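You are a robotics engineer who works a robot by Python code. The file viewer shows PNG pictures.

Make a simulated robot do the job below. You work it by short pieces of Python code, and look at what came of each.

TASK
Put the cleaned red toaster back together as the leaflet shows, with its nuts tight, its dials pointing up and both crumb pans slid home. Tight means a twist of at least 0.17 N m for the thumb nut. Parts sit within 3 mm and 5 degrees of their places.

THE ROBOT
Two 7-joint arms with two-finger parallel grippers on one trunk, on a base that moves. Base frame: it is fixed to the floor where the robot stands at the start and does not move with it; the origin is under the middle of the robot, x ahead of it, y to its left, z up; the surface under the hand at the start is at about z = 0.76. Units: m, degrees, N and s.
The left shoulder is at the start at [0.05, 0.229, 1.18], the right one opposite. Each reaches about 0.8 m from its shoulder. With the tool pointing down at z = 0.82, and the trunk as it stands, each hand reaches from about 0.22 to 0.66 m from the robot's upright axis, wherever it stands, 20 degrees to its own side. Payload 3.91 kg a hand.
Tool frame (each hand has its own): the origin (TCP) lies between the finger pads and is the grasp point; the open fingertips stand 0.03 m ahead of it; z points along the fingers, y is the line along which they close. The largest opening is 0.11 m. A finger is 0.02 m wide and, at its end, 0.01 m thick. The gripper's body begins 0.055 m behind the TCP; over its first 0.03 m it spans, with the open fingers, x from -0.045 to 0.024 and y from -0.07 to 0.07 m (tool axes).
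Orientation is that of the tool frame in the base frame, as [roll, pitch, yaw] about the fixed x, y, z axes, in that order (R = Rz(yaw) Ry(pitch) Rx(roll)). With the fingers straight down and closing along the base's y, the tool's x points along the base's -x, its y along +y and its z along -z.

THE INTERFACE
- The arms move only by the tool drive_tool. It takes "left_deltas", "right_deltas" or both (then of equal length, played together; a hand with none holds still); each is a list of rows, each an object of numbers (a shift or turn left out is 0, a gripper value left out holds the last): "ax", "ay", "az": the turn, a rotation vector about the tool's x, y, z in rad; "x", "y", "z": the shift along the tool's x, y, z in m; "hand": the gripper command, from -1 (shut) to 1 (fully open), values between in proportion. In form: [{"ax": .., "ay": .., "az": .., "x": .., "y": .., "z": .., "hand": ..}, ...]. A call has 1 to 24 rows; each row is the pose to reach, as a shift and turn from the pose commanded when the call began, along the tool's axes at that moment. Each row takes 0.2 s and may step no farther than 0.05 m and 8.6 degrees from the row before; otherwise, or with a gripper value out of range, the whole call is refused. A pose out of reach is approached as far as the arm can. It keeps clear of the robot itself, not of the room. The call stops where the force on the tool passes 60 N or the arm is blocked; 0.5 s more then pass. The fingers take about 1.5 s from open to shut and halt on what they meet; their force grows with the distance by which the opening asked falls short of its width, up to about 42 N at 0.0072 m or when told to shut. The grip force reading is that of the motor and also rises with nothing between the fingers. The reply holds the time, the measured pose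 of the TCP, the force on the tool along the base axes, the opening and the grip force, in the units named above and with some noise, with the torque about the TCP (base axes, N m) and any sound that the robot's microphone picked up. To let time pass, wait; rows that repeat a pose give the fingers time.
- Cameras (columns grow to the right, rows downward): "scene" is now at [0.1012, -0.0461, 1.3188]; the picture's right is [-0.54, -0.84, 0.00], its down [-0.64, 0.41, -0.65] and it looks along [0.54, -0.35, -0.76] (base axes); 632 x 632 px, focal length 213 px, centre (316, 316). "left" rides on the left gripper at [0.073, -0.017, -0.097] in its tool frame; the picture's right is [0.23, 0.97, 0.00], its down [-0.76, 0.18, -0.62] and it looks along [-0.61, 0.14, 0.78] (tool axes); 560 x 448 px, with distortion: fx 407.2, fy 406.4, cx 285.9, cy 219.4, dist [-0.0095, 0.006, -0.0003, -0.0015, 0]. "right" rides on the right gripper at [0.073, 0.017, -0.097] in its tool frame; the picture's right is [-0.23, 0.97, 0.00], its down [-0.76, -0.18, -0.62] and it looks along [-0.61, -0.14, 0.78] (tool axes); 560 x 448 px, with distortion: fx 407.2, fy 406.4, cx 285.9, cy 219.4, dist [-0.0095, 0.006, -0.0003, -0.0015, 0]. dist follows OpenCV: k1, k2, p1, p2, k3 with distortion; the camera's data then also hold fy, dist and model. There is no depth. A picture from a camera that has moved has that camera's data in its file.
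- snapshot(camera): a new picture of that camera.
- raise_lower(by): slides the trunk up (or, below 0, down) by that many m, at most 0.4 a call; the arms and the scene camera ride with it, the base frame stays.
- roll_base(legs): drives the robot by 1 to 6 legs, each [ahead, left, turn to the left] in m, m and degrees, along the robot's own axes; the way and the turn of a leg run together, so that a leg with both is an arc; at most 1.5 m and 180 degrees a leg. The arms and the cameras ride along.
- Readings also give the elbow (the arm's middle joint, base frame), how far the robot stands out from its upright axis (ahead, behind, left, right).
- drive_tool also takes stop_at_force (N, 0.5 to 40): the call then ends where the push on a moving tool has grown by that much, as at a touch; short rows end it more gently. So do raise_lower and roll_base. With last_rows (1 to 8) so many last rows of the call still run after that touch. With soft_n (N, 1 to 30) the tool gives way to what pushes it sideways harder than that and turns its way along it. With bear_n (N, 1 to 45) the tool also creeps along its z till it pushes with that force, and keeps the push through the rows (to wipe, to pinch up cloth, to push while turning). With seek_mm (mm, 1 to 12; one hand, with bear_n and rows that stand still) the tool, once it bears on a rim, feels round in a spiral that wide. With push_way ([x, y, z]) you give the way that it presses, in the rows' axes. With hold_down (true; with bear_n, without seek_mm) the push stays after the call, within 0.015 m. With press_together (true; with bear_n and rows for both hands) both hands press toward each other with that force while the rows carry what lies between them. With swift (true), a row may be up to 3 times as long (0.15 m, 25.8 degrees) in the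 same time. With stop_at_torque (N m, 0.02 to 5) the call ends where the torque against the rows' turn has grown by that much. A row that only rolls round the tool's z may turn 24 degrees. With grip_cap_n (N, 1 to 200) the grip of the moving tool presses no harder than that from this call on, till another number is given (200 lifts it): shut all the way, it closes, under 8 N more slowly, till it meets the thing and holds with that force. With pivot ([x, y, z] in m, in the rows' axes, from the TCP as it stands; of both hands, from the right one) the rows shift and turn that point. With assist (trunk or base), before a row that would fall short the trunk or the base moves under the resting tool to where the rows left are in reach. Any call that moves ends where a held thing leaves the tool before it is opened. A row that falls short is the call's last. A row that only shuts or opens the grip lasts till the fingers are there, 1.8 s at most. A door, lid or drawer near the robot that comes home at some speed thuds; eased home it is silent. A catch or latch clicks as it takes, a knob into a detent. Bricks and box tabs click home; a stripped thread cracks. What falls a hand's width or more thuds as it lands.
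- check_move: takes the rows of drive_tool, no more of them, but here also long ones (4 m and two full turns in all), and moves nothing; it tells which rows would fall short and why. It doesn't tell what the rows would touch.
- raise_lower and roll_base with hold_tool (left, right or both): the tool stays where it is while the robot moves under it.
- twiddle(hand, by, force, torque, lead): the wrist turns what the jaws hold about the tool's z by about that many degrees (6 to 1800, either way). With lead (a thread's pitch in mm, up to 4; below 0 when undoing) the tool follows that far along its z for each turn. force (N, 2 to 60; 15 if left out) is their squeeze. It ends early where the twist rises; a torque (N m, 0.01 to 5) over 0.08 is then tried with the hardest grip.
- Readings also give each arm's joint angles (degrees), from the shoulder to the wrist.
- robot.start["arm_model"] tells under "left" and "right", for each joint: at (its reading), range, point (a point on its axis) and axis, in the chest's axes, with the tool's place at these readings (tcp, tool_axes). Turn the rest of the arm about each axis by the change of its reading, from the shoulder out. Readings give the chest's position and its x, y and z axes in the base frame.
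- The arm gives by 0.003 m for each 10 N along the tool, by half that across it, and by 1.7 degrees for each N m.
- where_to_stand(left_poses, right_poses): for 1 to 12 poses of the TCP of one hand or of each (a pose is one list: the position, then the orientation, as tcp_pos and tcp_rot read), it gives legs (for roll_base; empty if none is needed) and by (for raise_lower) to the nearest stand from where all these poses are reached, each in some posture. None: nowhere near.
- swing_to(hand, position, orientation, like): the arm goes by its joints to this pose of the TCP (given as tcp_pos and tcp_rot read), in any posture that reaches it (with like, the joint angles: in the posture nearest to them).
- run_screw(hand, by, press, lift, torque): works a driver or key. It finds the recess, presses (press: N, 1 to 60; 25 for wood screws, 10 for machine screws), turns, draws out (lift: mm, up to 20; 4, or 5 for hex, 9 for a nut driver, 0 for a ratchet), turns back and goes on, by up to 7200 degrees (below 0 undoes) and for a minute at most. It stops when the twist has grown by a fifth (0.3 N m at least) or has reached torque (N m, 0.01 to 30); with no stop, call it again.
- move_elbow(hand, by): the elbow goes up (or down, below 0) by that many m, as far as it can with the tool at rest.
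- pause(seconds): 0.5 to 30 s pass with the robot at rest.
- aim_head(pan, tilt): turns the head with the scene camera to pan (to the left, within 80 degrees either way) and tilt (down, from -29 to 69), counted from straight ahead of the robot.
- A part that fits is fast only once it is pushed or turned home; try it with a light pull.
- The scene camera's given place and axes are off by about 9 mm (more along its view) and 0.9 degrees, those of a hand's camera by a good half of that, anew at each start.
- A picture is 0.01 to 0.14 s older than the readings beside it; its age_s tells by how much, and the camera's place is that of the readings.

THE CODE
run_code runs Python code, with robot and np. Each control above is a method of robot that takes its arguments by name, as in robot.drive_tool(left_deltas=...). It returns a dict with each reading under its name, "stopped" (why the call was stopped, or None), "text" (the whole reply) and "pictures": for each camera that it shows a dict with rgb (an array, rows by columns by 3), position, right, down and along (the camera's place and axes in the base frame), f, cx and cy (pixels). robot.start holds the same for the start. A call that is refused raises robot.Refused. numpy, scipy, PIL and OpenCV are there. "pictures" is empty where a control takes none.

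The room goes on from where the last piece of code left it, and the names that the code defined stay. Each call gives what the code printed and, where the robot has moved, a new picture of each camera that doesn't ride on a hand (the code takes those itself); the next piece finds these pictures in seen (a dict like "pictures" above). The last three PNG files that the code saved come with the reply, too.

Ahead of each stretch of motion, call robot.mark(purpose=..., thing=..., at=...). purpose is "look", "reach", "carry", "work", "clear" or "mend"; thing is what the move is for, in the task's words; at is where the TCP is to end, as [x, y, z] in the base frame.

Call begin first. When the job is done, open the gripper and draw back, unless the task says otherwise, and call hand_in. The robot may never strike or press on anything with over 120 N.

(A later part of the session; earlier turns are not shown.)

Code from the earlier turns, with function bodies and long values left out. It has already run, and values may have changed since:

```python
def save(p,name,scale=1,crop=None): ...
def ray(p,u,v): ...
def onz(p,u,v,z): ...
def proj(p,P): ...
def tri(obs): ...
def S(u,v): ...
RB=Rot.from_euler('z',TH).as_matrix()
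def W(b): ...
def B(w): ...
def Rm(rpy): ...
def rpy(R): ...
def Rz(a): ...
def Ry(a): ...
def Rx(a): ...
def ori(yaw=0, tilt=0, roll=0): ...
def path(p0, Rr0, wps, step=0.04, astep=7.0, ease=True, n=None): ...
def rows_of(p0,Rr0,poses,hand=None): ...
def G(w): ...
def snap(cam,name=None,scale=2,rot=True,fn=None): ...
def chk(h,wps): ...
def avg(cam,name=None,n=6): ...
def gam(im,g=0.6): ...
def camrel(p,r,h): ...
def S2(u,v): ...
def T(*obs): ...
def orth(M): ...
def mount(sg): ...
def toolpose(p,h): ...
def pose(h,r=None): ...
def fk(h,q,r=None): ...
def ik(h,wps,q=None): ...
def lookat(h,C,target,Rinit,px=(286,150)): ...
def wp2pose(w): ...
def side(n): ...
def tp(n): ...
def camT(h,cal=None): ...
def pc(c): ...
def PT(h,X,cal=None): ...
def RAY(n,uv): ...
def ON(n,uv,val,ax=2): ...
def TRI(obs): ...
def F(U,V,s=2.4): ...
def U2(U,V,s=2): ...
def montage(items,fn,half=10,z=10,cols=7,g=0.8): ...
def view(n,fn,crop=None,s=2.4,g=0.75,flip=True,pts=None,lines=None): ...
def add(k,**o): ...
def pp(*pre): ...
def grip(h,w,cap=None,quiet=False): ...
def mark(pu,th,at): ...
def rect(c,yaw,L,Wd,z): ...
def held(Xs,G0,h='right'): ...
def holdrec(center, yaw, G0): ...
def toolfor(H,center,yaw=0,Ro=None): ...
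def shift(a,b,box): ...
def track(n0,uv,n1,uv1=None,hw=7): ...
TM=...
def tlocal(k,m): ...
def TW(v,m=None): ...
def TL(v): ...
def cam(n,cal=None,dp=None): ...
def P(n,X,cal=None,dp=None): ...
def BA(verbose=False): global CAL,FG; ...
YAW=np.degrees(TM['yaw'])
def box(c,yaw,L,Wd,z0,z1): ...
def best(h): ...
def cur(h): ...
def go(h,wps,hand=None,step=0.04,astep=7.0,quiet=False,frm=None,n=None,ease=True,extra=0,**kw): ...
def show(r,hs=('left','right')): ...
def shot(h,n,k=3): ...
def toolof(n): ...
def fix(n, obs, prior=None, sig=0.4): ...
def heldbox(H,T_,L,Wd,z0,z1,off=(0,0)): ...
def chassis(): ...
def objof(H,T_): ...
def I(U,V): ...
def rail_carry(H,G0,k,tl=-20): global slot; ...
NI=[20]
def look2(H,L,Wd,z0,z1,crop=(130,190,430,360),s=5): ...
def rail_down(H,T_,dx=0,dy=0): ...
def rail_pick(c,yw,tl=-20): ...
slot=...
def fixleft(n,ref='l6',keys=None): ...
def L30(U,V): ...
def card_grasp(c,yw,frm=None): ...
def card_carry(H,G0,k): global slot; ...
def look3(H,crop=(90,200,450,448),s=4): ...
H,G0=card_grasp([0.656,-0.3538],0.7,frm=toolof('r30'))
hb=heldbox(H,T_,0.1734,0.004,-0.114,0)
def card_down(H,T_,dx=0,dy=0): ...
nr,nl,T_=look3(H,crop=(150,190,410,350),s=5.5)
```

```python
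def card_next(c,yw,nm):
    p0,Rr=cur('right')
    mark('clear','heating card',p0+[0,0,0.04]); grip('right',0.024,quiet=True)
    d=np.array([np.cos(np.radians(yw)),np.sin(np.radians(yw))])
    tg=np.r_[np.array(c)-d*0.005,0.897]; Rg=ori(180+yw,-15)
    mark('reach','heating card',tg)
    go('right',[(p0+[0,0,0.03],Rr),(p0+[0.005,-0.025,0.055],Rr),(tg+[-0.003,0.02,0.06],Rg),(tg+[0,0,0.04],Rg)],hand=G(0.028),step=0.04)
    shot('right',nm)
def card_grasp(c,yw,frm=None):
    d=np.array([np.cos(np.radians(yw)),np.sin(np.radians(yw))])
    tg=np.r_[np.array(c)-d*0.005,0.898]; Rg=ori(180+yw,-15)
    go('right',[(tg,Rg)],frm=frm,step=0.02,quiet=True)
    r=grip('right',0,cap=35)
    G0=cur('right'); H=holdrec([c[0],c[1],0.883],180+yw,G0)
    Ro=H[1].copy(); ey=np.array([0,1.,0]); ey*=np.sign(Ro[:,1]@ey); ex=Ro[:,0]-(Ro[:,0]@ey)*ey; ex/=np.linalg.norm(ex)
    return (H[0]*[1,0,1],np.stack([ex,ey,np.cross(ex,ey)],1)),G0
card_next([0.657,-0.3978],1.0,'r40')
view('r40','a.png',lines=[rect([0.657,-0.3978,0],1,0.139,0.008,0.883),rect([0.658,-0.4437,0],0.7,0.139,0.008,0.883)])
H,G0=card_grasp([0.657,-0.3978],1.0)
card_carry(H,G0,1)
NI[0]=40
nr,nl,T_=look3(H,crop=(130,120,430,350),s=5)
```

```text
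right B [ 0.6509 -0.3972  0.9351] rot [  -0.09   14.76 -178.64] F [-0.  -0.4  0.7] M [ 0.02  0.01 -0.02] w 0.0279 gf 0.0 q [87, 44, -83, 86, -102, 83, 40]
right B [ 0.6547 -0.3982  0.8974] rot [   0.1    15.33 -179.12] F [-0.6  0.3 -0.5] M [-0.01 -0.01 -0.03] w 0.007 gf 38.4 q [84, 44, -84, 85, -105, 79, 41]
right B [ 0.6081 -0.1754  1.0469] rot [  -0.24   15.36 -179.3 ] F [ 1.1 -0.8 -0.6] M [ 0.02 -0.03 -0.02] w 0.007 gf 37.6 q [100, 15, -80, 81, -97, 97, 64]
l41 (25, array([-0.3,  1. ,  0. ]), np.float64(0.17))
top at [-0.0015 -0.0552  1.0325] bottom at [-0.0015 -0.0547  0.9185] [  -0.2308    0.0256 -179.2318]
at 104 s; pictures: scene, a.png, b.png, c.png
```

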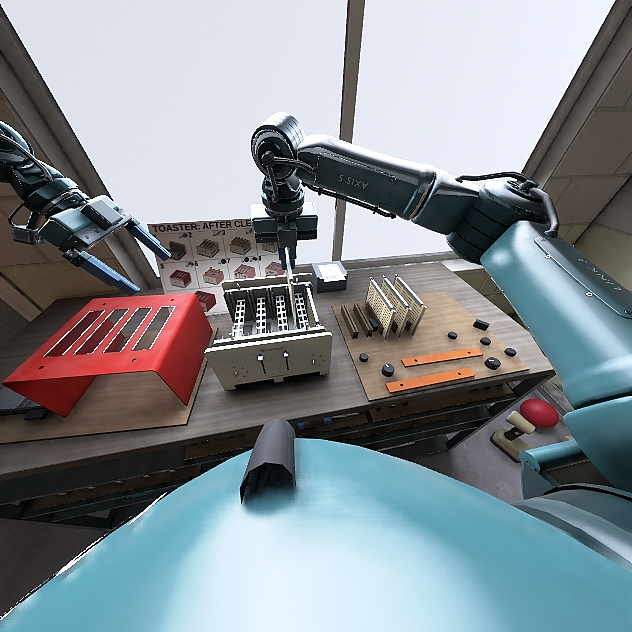

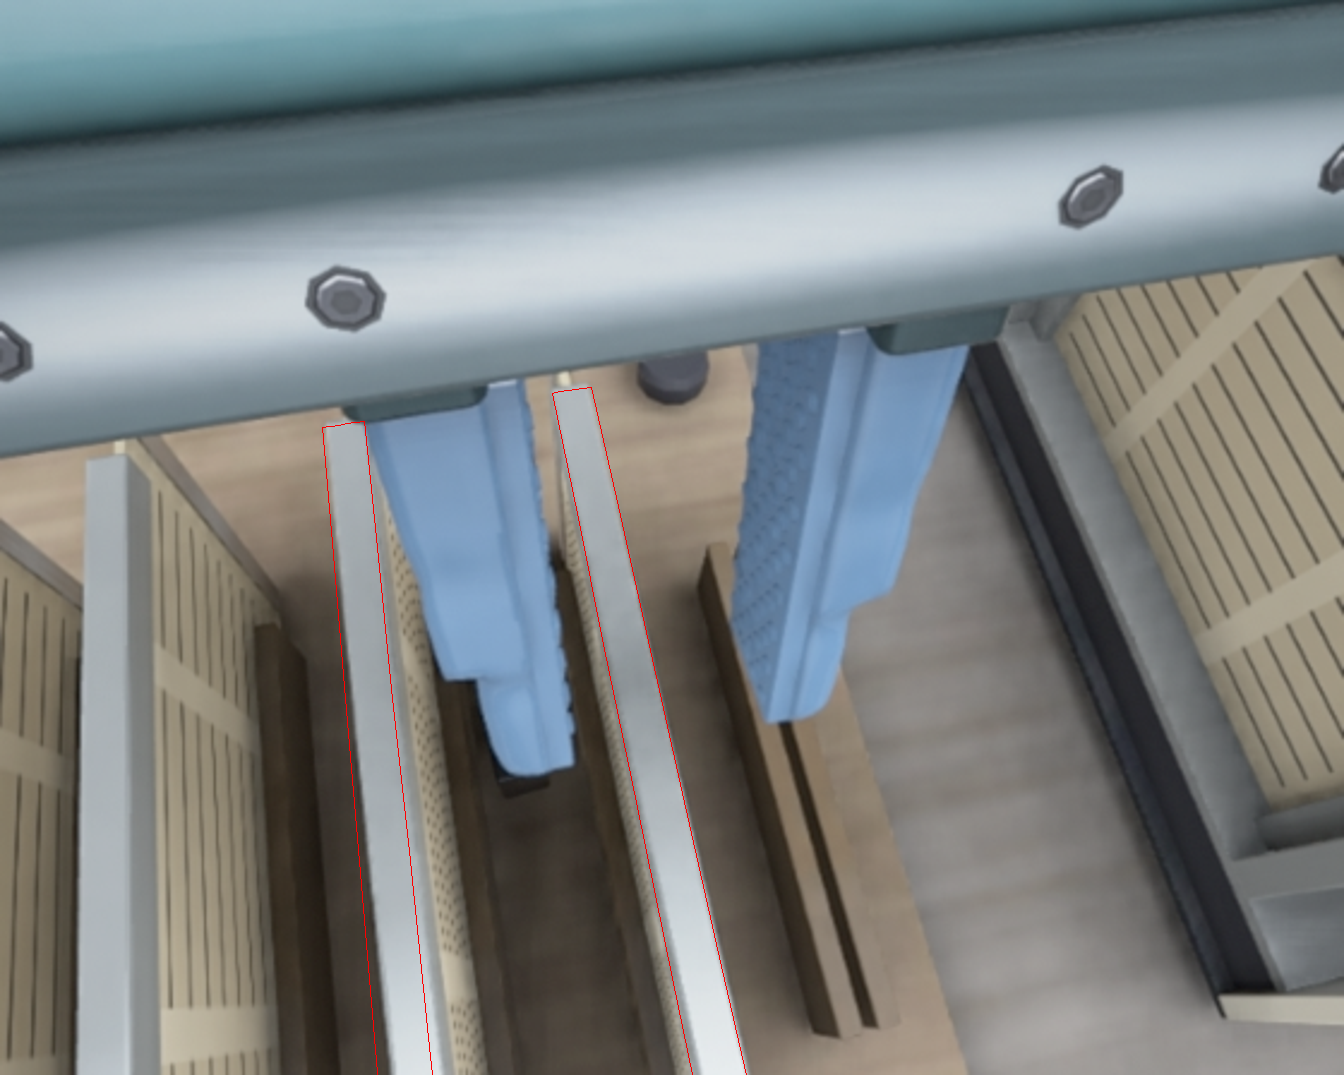

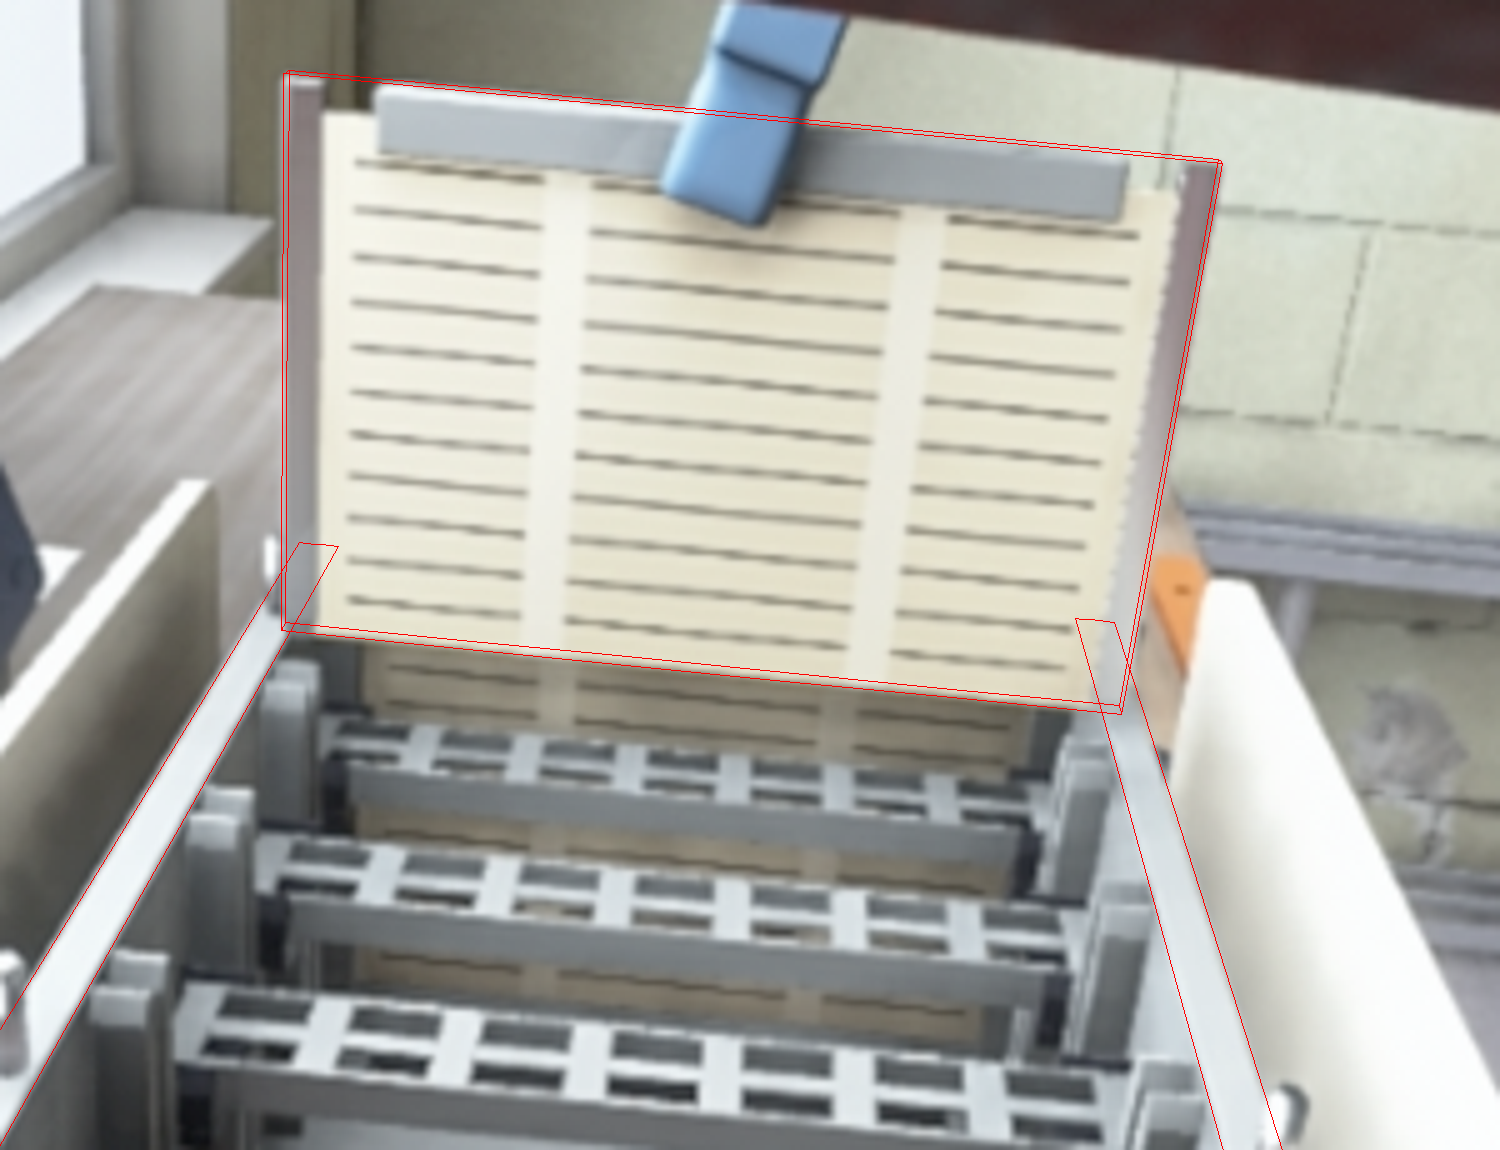

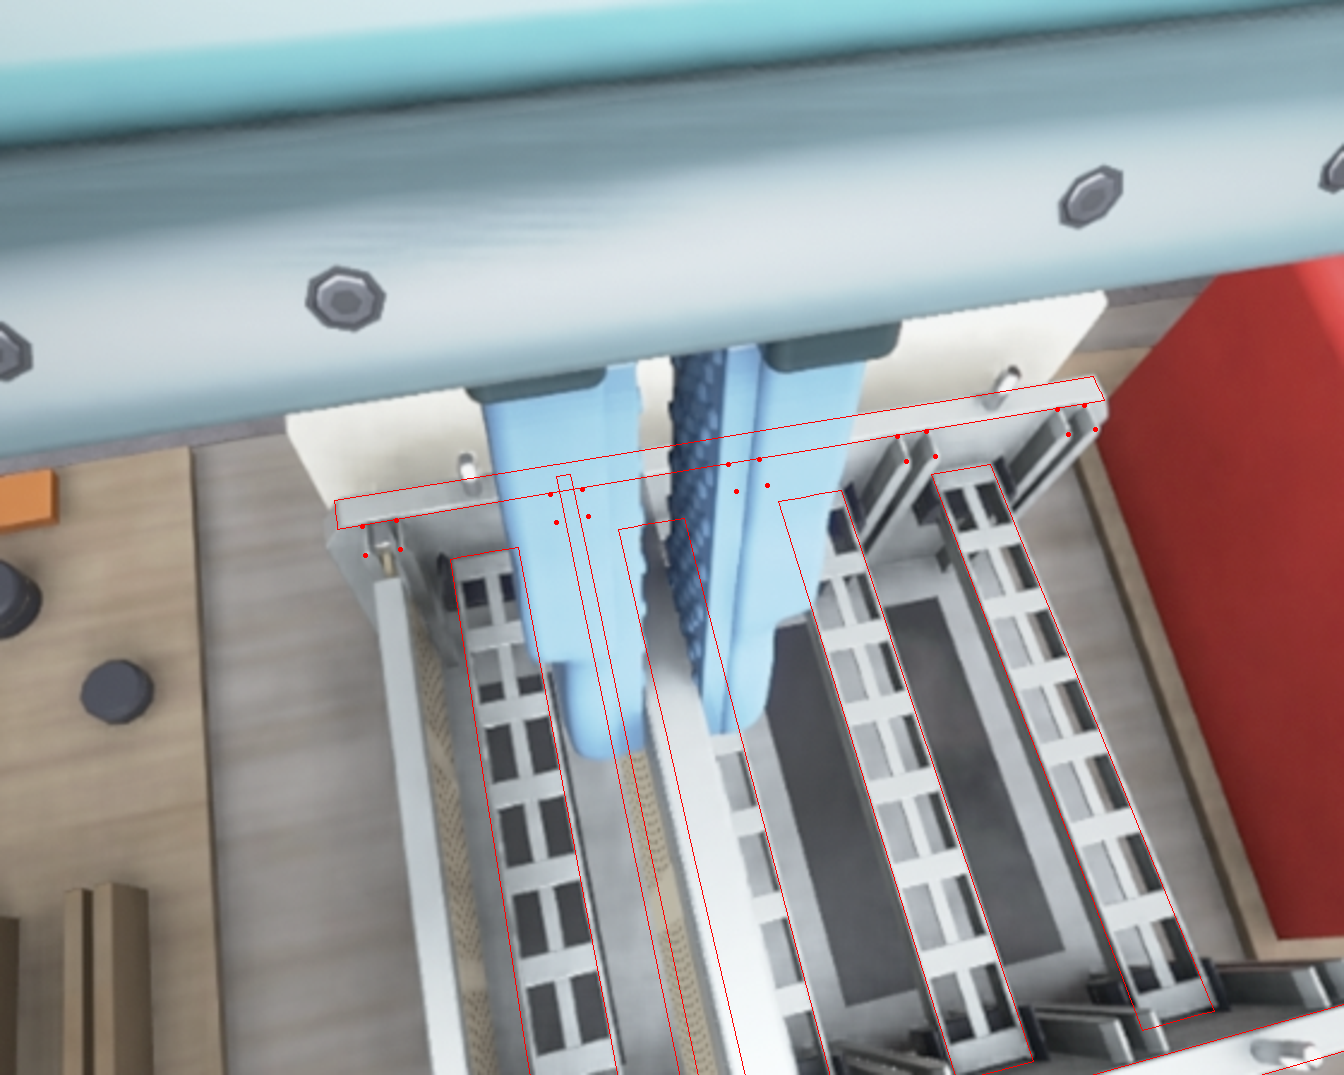

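```python
def cardfit(n,pts,z=0.883):
    X=np.array([ON(n,F(*uv),z) for uv in pts]); a=X[:2].mean(0); b=X[2:].mean(0); d=(b-a)[:2]; d/=np.linalg.norm(d)
    return a[:2]+d*0.0695,np.degrees(np.arctan2(d[1],d[0]))
print('card4',cardfit('r40',[(86,460),(128,456),(77,1075),(127,1075)]),'card3',cardfit('r40',[(324,429),(365,423),(386,1075),(440,1075)]))
T_,o,r=card_down(H,T_,-0.0001,0.0004)
if o[2]<0.912:
    card_next([0.658,-0.443],1.2,'r50')
    view('r50','a.png',lines=[rect([0.658,-0.443,0],1.2,0.139,0.008,0.883)])
    H,G0=card_grasp([0.658,-0.443],1.2)
    card_carry(H,G0,2)
    NI[0]=50
nr,nl,T_=look3(H,crop=(110,120,450,380),s=4.4)
```

```text
card4 (array([ 0.6584, -0.4873]), np.float64(1.2159554931498378)) card3 (array([ 0.6584, -0.4429]), np.float64(1.1643558527632658))
right B [ 0.6091 -0.1728  0.9226] rot [  -0.22   15.33 -179.35] F [0.3 0.1 0.3] M [ 0.01 -0.04 -0.06] w 0.007 gf 38.2 q [89, 16, -88, 85, -105, 85, 68]
[-0.0005 -0.0526  0.9082] [  -0.2148    0.0043 -179.2936]
right B [ 0.6544 -0.4413  0.9367] rot [  -0.41   14.83 -178.78] F [-0.1 -0.   0.2] M [0.03 0.   0.04] w 0.0276 gf 0.1 q [88, 49, -84, 83, -100, 82, 34]
right B [ 0.6537 -0.4439  0.8964] rot [   0.22   15.28 -178.49] F [-0.5  0.6 -0.3] M [-0.03  0.01  0.01] w 0.0072 gf 32.4 q [86, 49, -87, 84, -102, 77, 35]
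right B [ 0.608  -0.1208  1.0433] rot [  -0.01   15.17 -179.3 ] F [-0.7  0.  -0.1] M [-0.01  0.04 -0.03] w 0.0072 gf 32.2 q [101, 5, -83, 72, -96, 95, 66]
l51 (20, array([-0.3,  1.1, -0.4]), np.float64(0.16))
top at [ 0.0013 -0.0006  1.0299] bottom at [ 0.001  -0.0006  0.9159] [  -0.0069   -0.1157 -179.298 ]
at 118 s; pictures: scene, a.png, b.png, c.png
```

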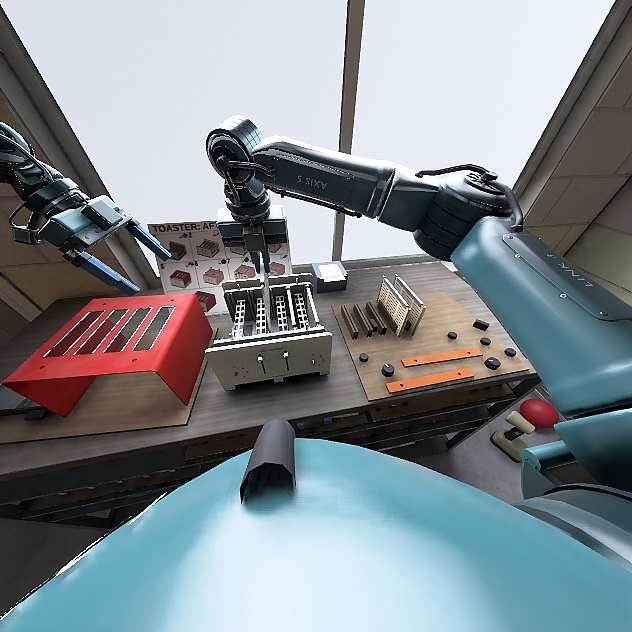

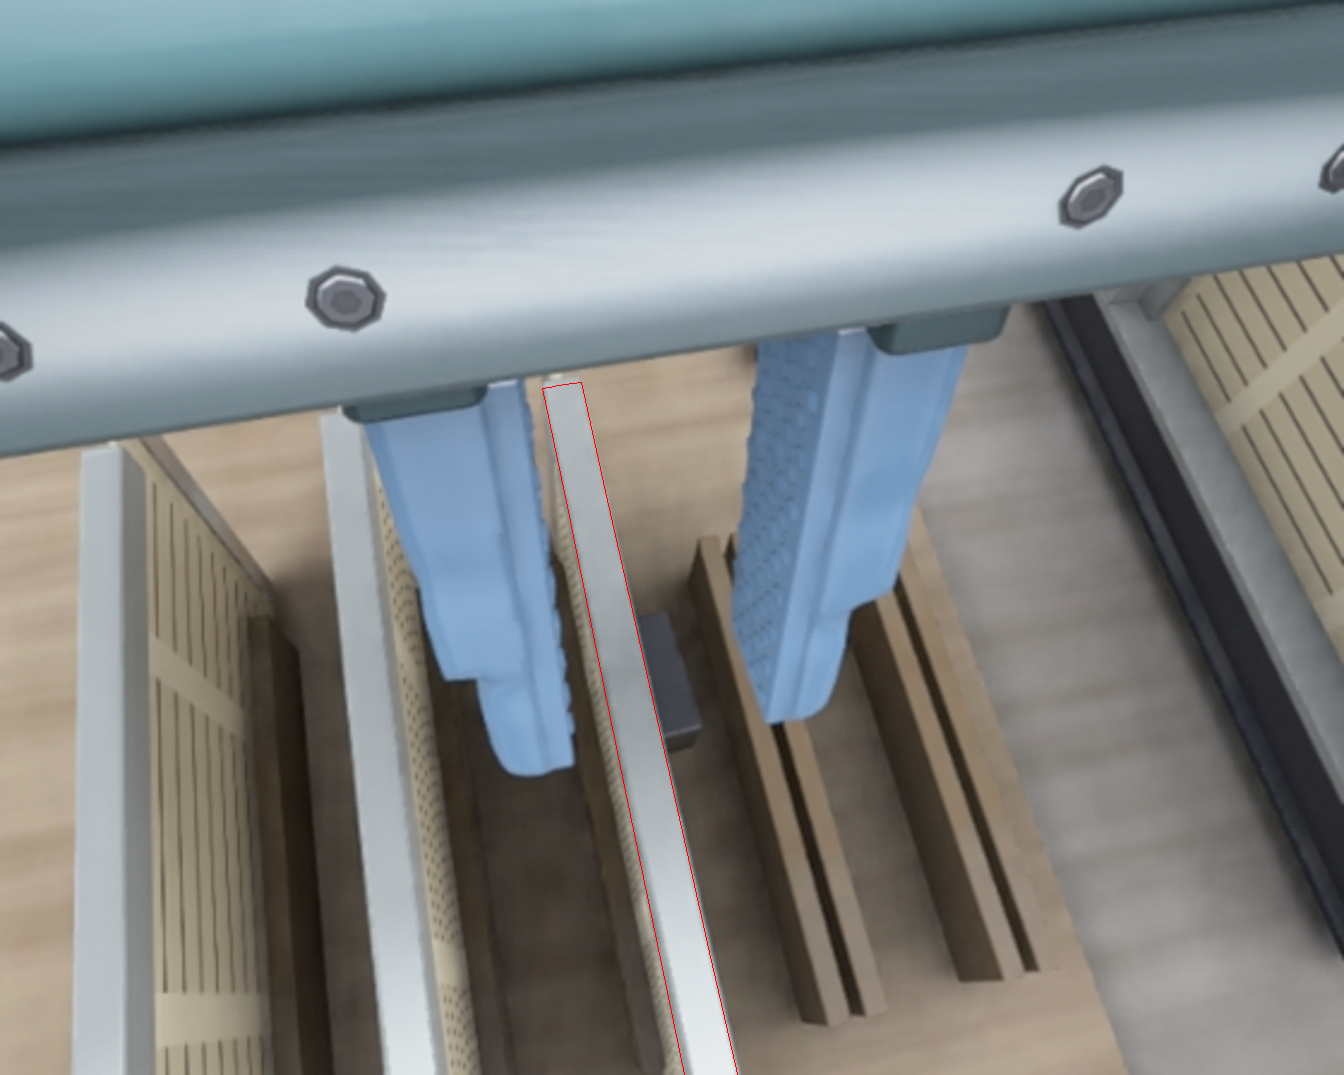

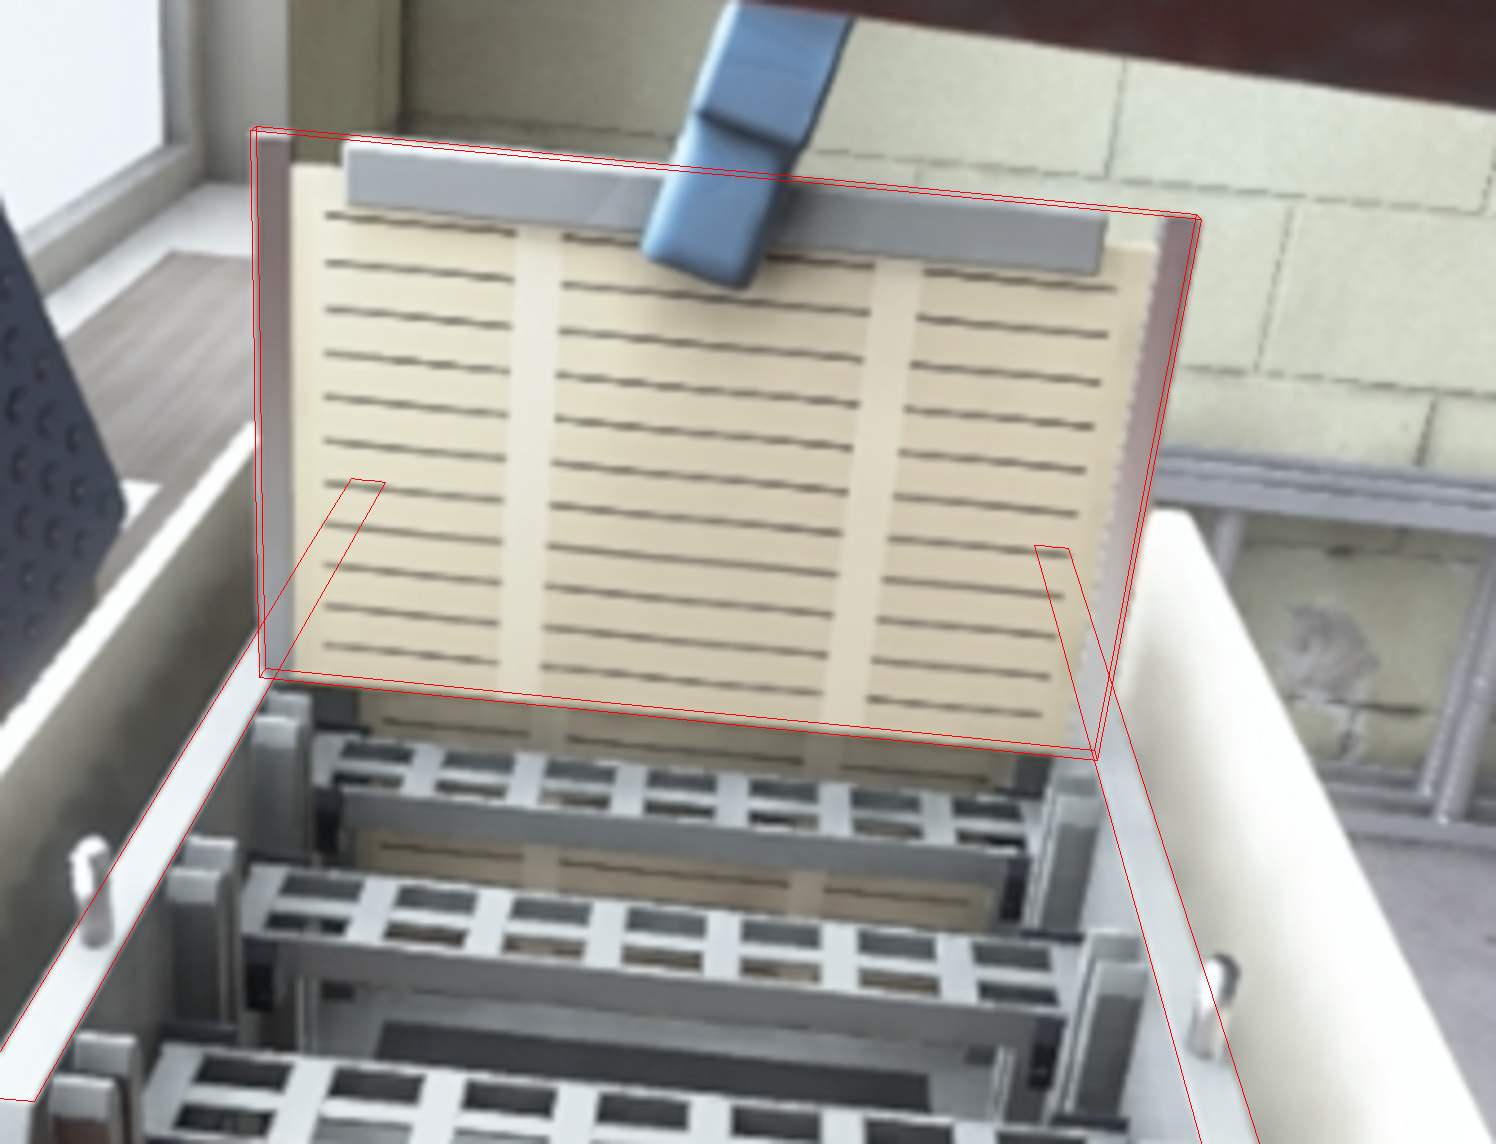

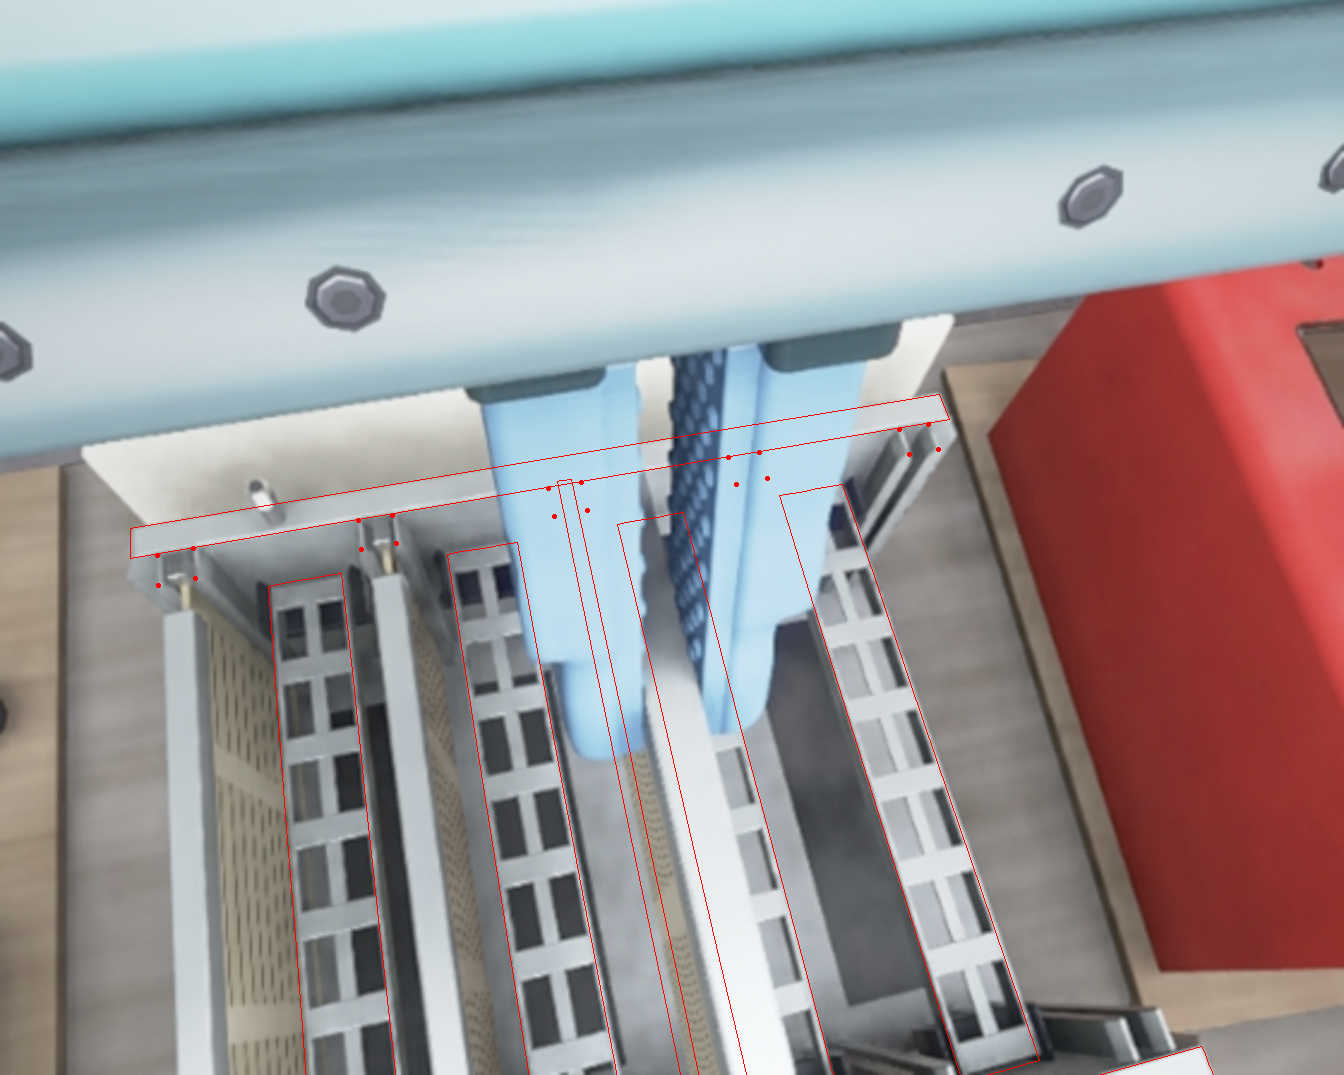

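```python
c4=cardfit('r50',[(321,417),(362,411),(384,1075),(438,1075)]); c5=cardfit('r50',[(80,449),(121,445),(74,1075),(124,1075)]); print(c4,c5)
T_,o,r=card_down(H,T_,0.0002,0.0)
if o[2]<0.912:
    card_next([0.658,-0.4876],1.2,'r60')
    view('r60','a.png',lines=[rect([0.658,-0.4876,0],1.2,0.139,0.008,0.883),rect(c5[0],c5[1],0.139,0.008,0.883)])
    H,G0=card_grasp([0.658,-0.4876],1.2)
    card_carry(H,G0,3)
    NI[0]=60
nr,nl,T_=look3(H,crop=(90,130,470,420),s=4)
```

```text
(array([ 0.6581, -0.4874]), np.float64(1.1177404856871138)) (array([ 0.6585, -0.5323]), np.float64(1.5402036987771814))
right B [ 0.6069 -0.1208  0.9243] rot [   0.03   15.15 -179.33] F [-0.6 -0.5 -1.1] M [-0.01 -0.03  0.  ] w 0.0072 gf 32.4 q [90, 7, -90, 77, -104, 85, 70]
[ 0.0001 -0.0006  0.9109] [   0.0253   -0.1343 -179.3352]
right B [ 0.6555 -0.4877  0.9368] rot [  -0.17   15.22 -178.77] F [-0.1 -0.7  0.6] M [ 0.    0.02 -0.01] w 0.0278 gf 0.0 q [90, 53, -86, 81, -98, 80, 28]
right B [ 0.6513 -0.4868  0.8968] rot [   0.4    14.78 -178.8 ] F [-0.1 -2.  -0.2] M [-0.05 -0.   -0.01] w 0.0069 gf 31.9 q [86, 53, -88, 82, -100, 76, 29]
right B [ 0.602  -0.0657  1.0472] rot [  -0.26   14.81 -178.85] F [-1.3 -0.4 -0.4] M [ 0.04 -0.   -0.04] w 0.007 gf 37.9 q [103, -4, -84, 63, -94, 94, 66]
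l61 (18, array([-0.2,  0.9, -0.8]), np.float64(0.14))
top at [-0.0015  0.0547  1.0334] bottom at [-0.0014  0.0552  0.9194] [  -0.2504    0.0362 -178.7799]
at 133 s; pictures: scene, a.png, b.png, c.png
```

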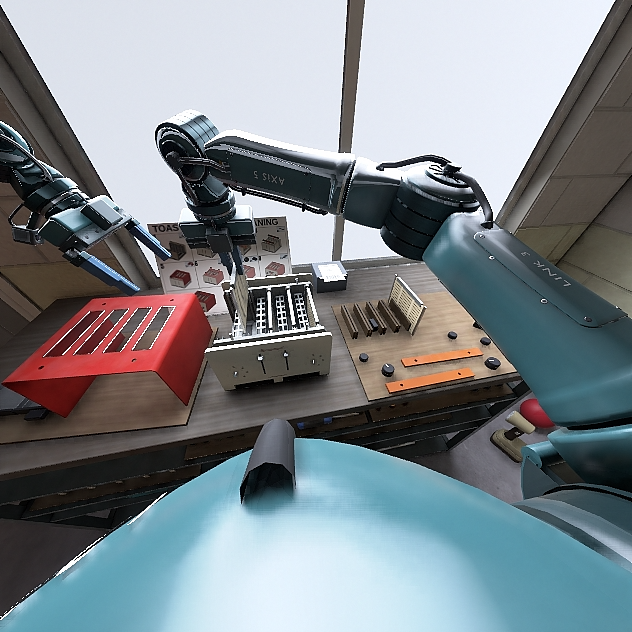

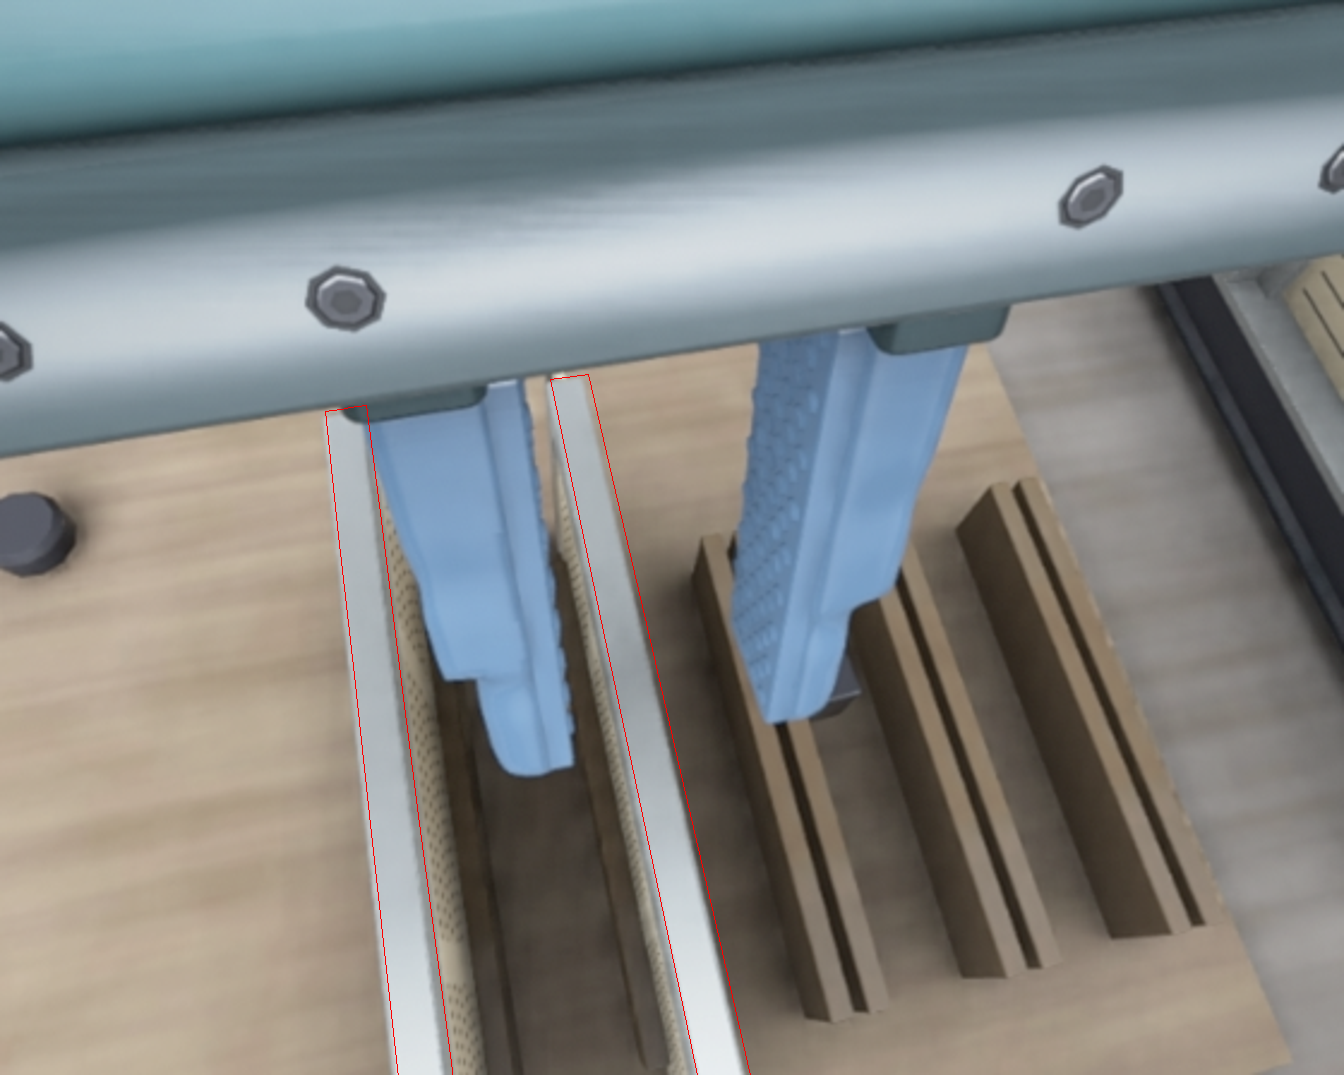

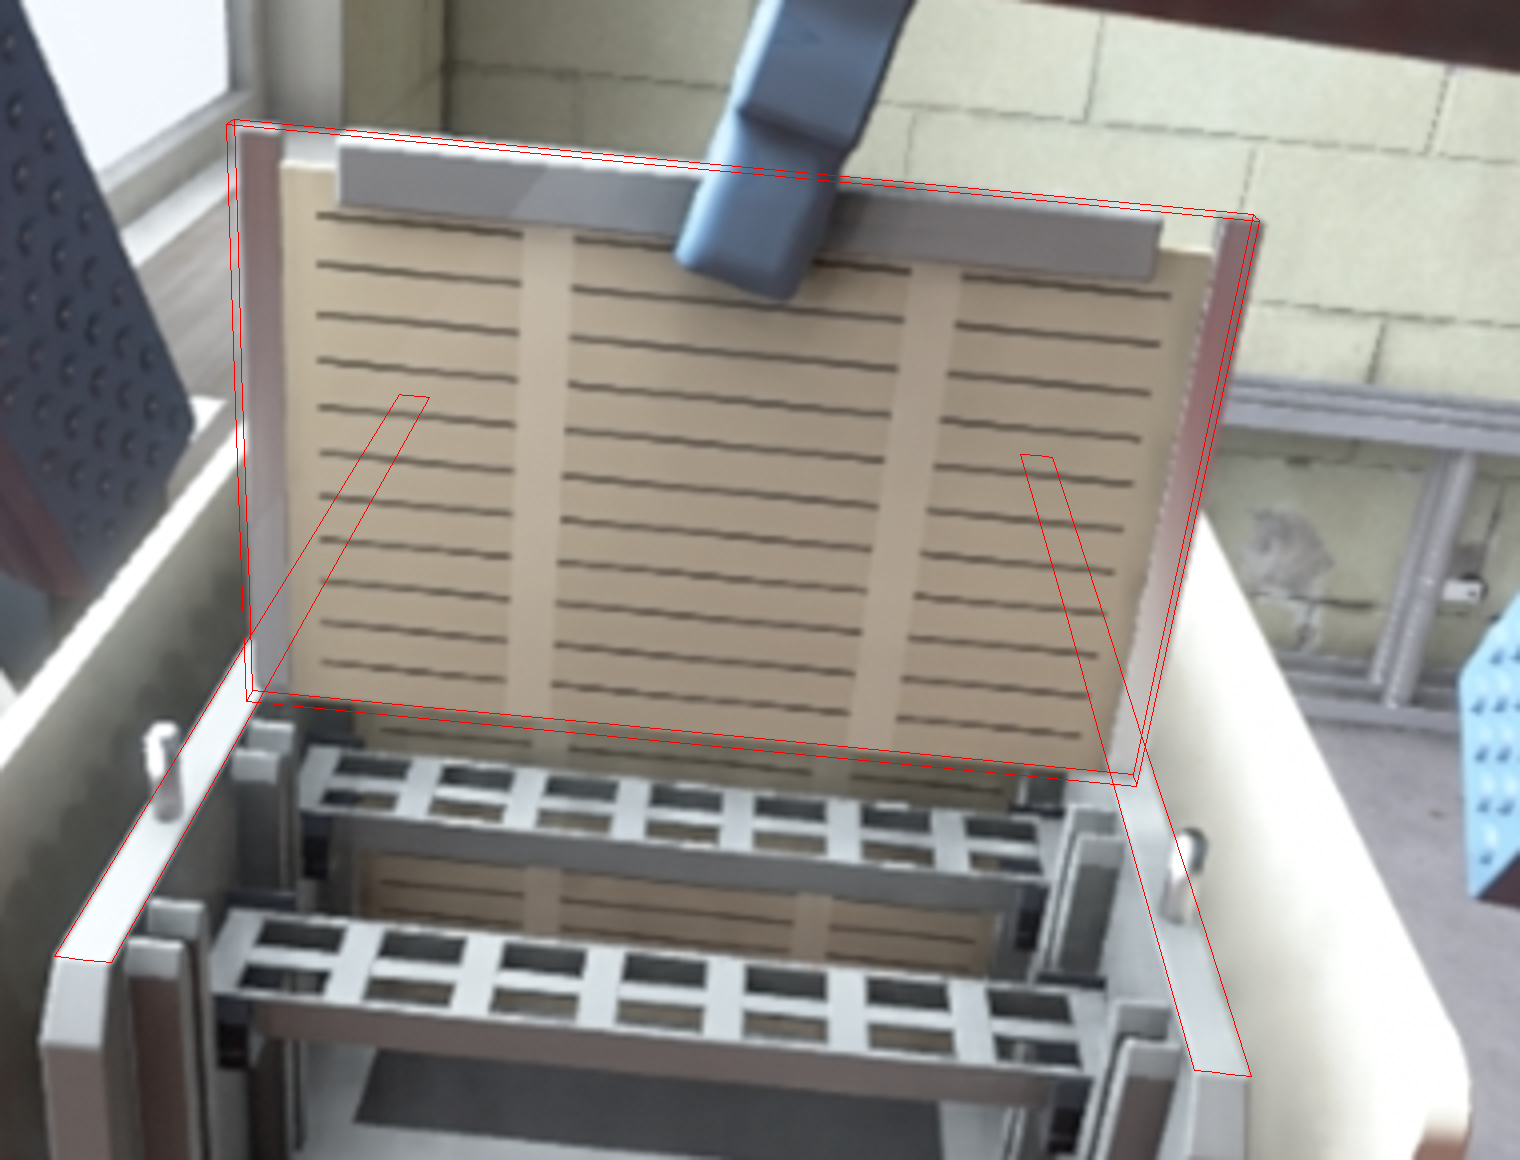

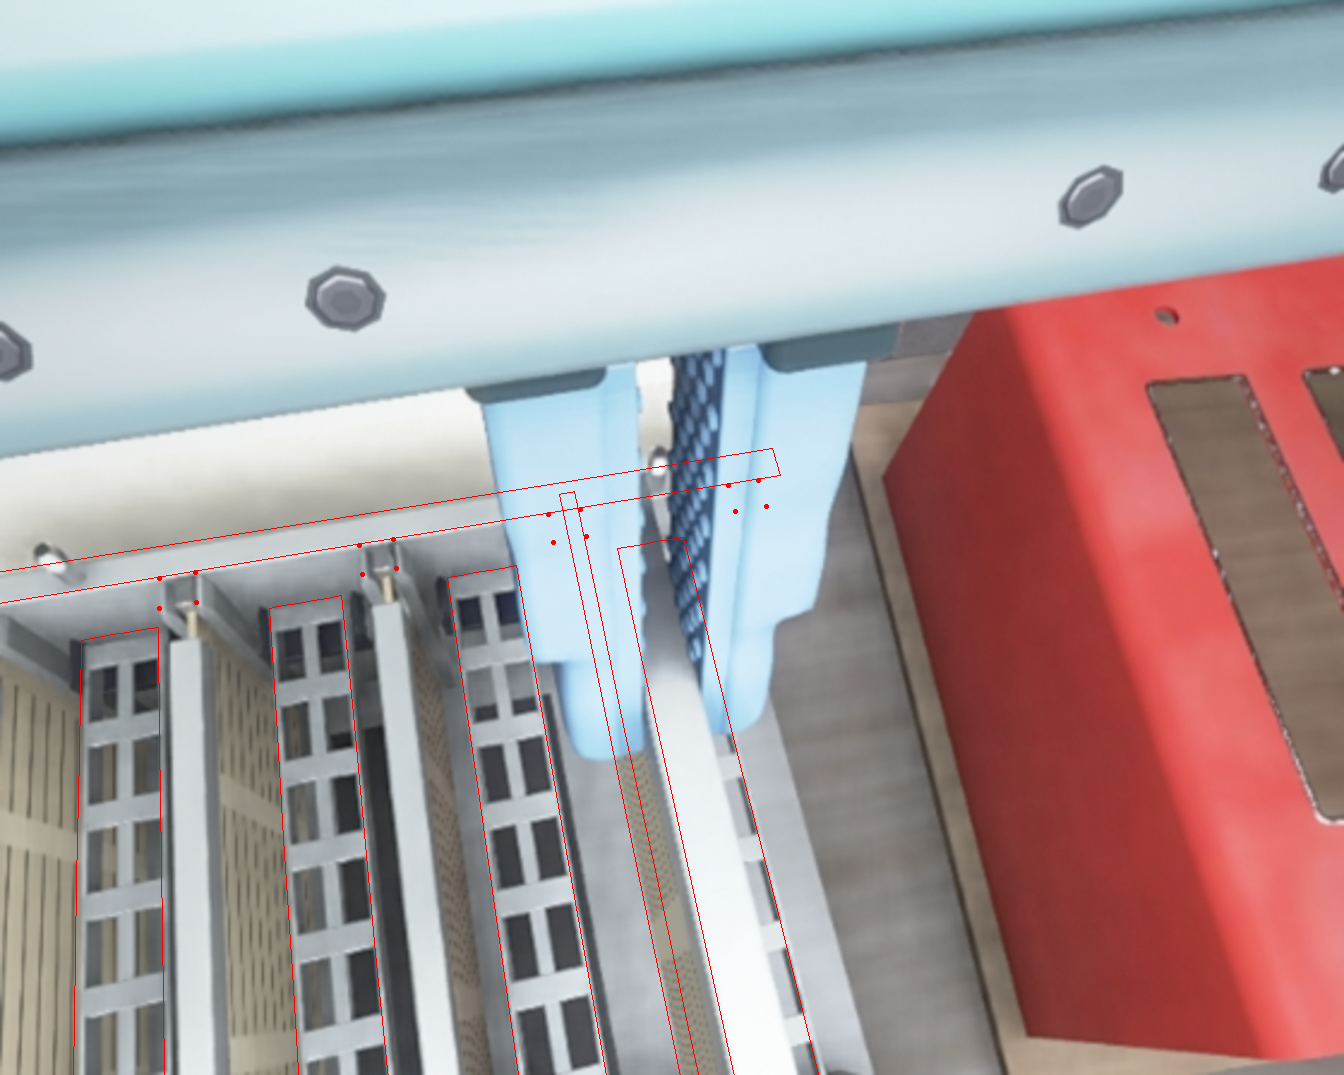

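```python
def card_down(H,T_,dx=0,dy=0):
    t3=toolfor(H,slot+[dx,dy,1.028],180+YAW); t4=toolfor(H,slot+[dx,dy,0.906],180+YAW)
    mark('work','heating card',t4[0])
    r=go('right',[t3,t4],frm=T_,step=0.007,stop_at_force=6)
    T2=cur('right'); o,Ro=objof(H,T2); print(TL(o),rpy(Ro)); return T2,o,r
T_,o,r=card_down(H,T_,0.0005,0.0007)
if o[2]<0.912:
    card_next([0.658,-0.5328],1.4,'r70')
    view('r70','a.png',lines=[rect([0.658,-0.5328,0],1.4,0.139,0.008,0.883)])
    H,G0=card_grasp([0.658,-0.5328],1.4)
    slot=TW([0,2*TM['p'],0]); hv=toolfor(H,slot+[0,0,1.031],180+YAW)
    rc=chk('right',[(G0[0]+[0,0,0.15],G0[1]),(hv[0]+[0.003,-0.03,0.02],hv[1]),hv,(hv[0]-[0,0,0.125],hv[1])])
    if 'every row' in rc['text']:
        card_carry(H,G0,4)
        NI[0]=70
        nr,nl,T_=look3(H,crop=(50,130,510,448),s=3.3)
```

```text
right B [ 0.6042 -0.0664  0.9208] rot [  -0.02   14.7  -179.3 ] F [0.7 2.1 4.3] M [-0.02  0.11  0.03] w 0.007 gf 37.8 q [92, -3, -92, 67, -101, 84, 71]
[0.0007 0.0538 0.907 ] [  -0.0207   -0.0752 -179.298 ]
right B [ 0.6534 -0.5326  0.9374] rot [  -0.17   14.97 -178.71] F [-1.3  0.7 -0.3] M [-0.   -0.02 -0.02] w 0.0278 gf 0.1 q [90, 56, -87, 77, -96, 79, 20]
right B [ 0.6545 -0.5339  0.8987] rot [   0.39   15.4  -178.17] F [0.5 0.  2.2] M [ 0.    0.02 -0.07] w 0.0069 gf 32.8 q [86, 56, -88, 78, -98, 74, 21]
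every row is in reach
right B [ 0.6065 -0.0134  1.0483] rot [  -0.16   15.01 -179.31] F [-0.5 -0.4 -0.3] M [ 0.02 -0.04  0.04] w 0.0069 gf 32.2 q [105, -17, -87, 46, -92, 92, 62]
l71 (9, array([-0.3,  0.9, -0.8]), np.float64(0.2))
top at [0.0006 0.1068 1.0325] bottom at [-0.0001  0.1071  0.9185] [  -0.1571   -0.3933 -179.2669]
at 149 s; pictures: scene, a.png, b.png, c.png
```

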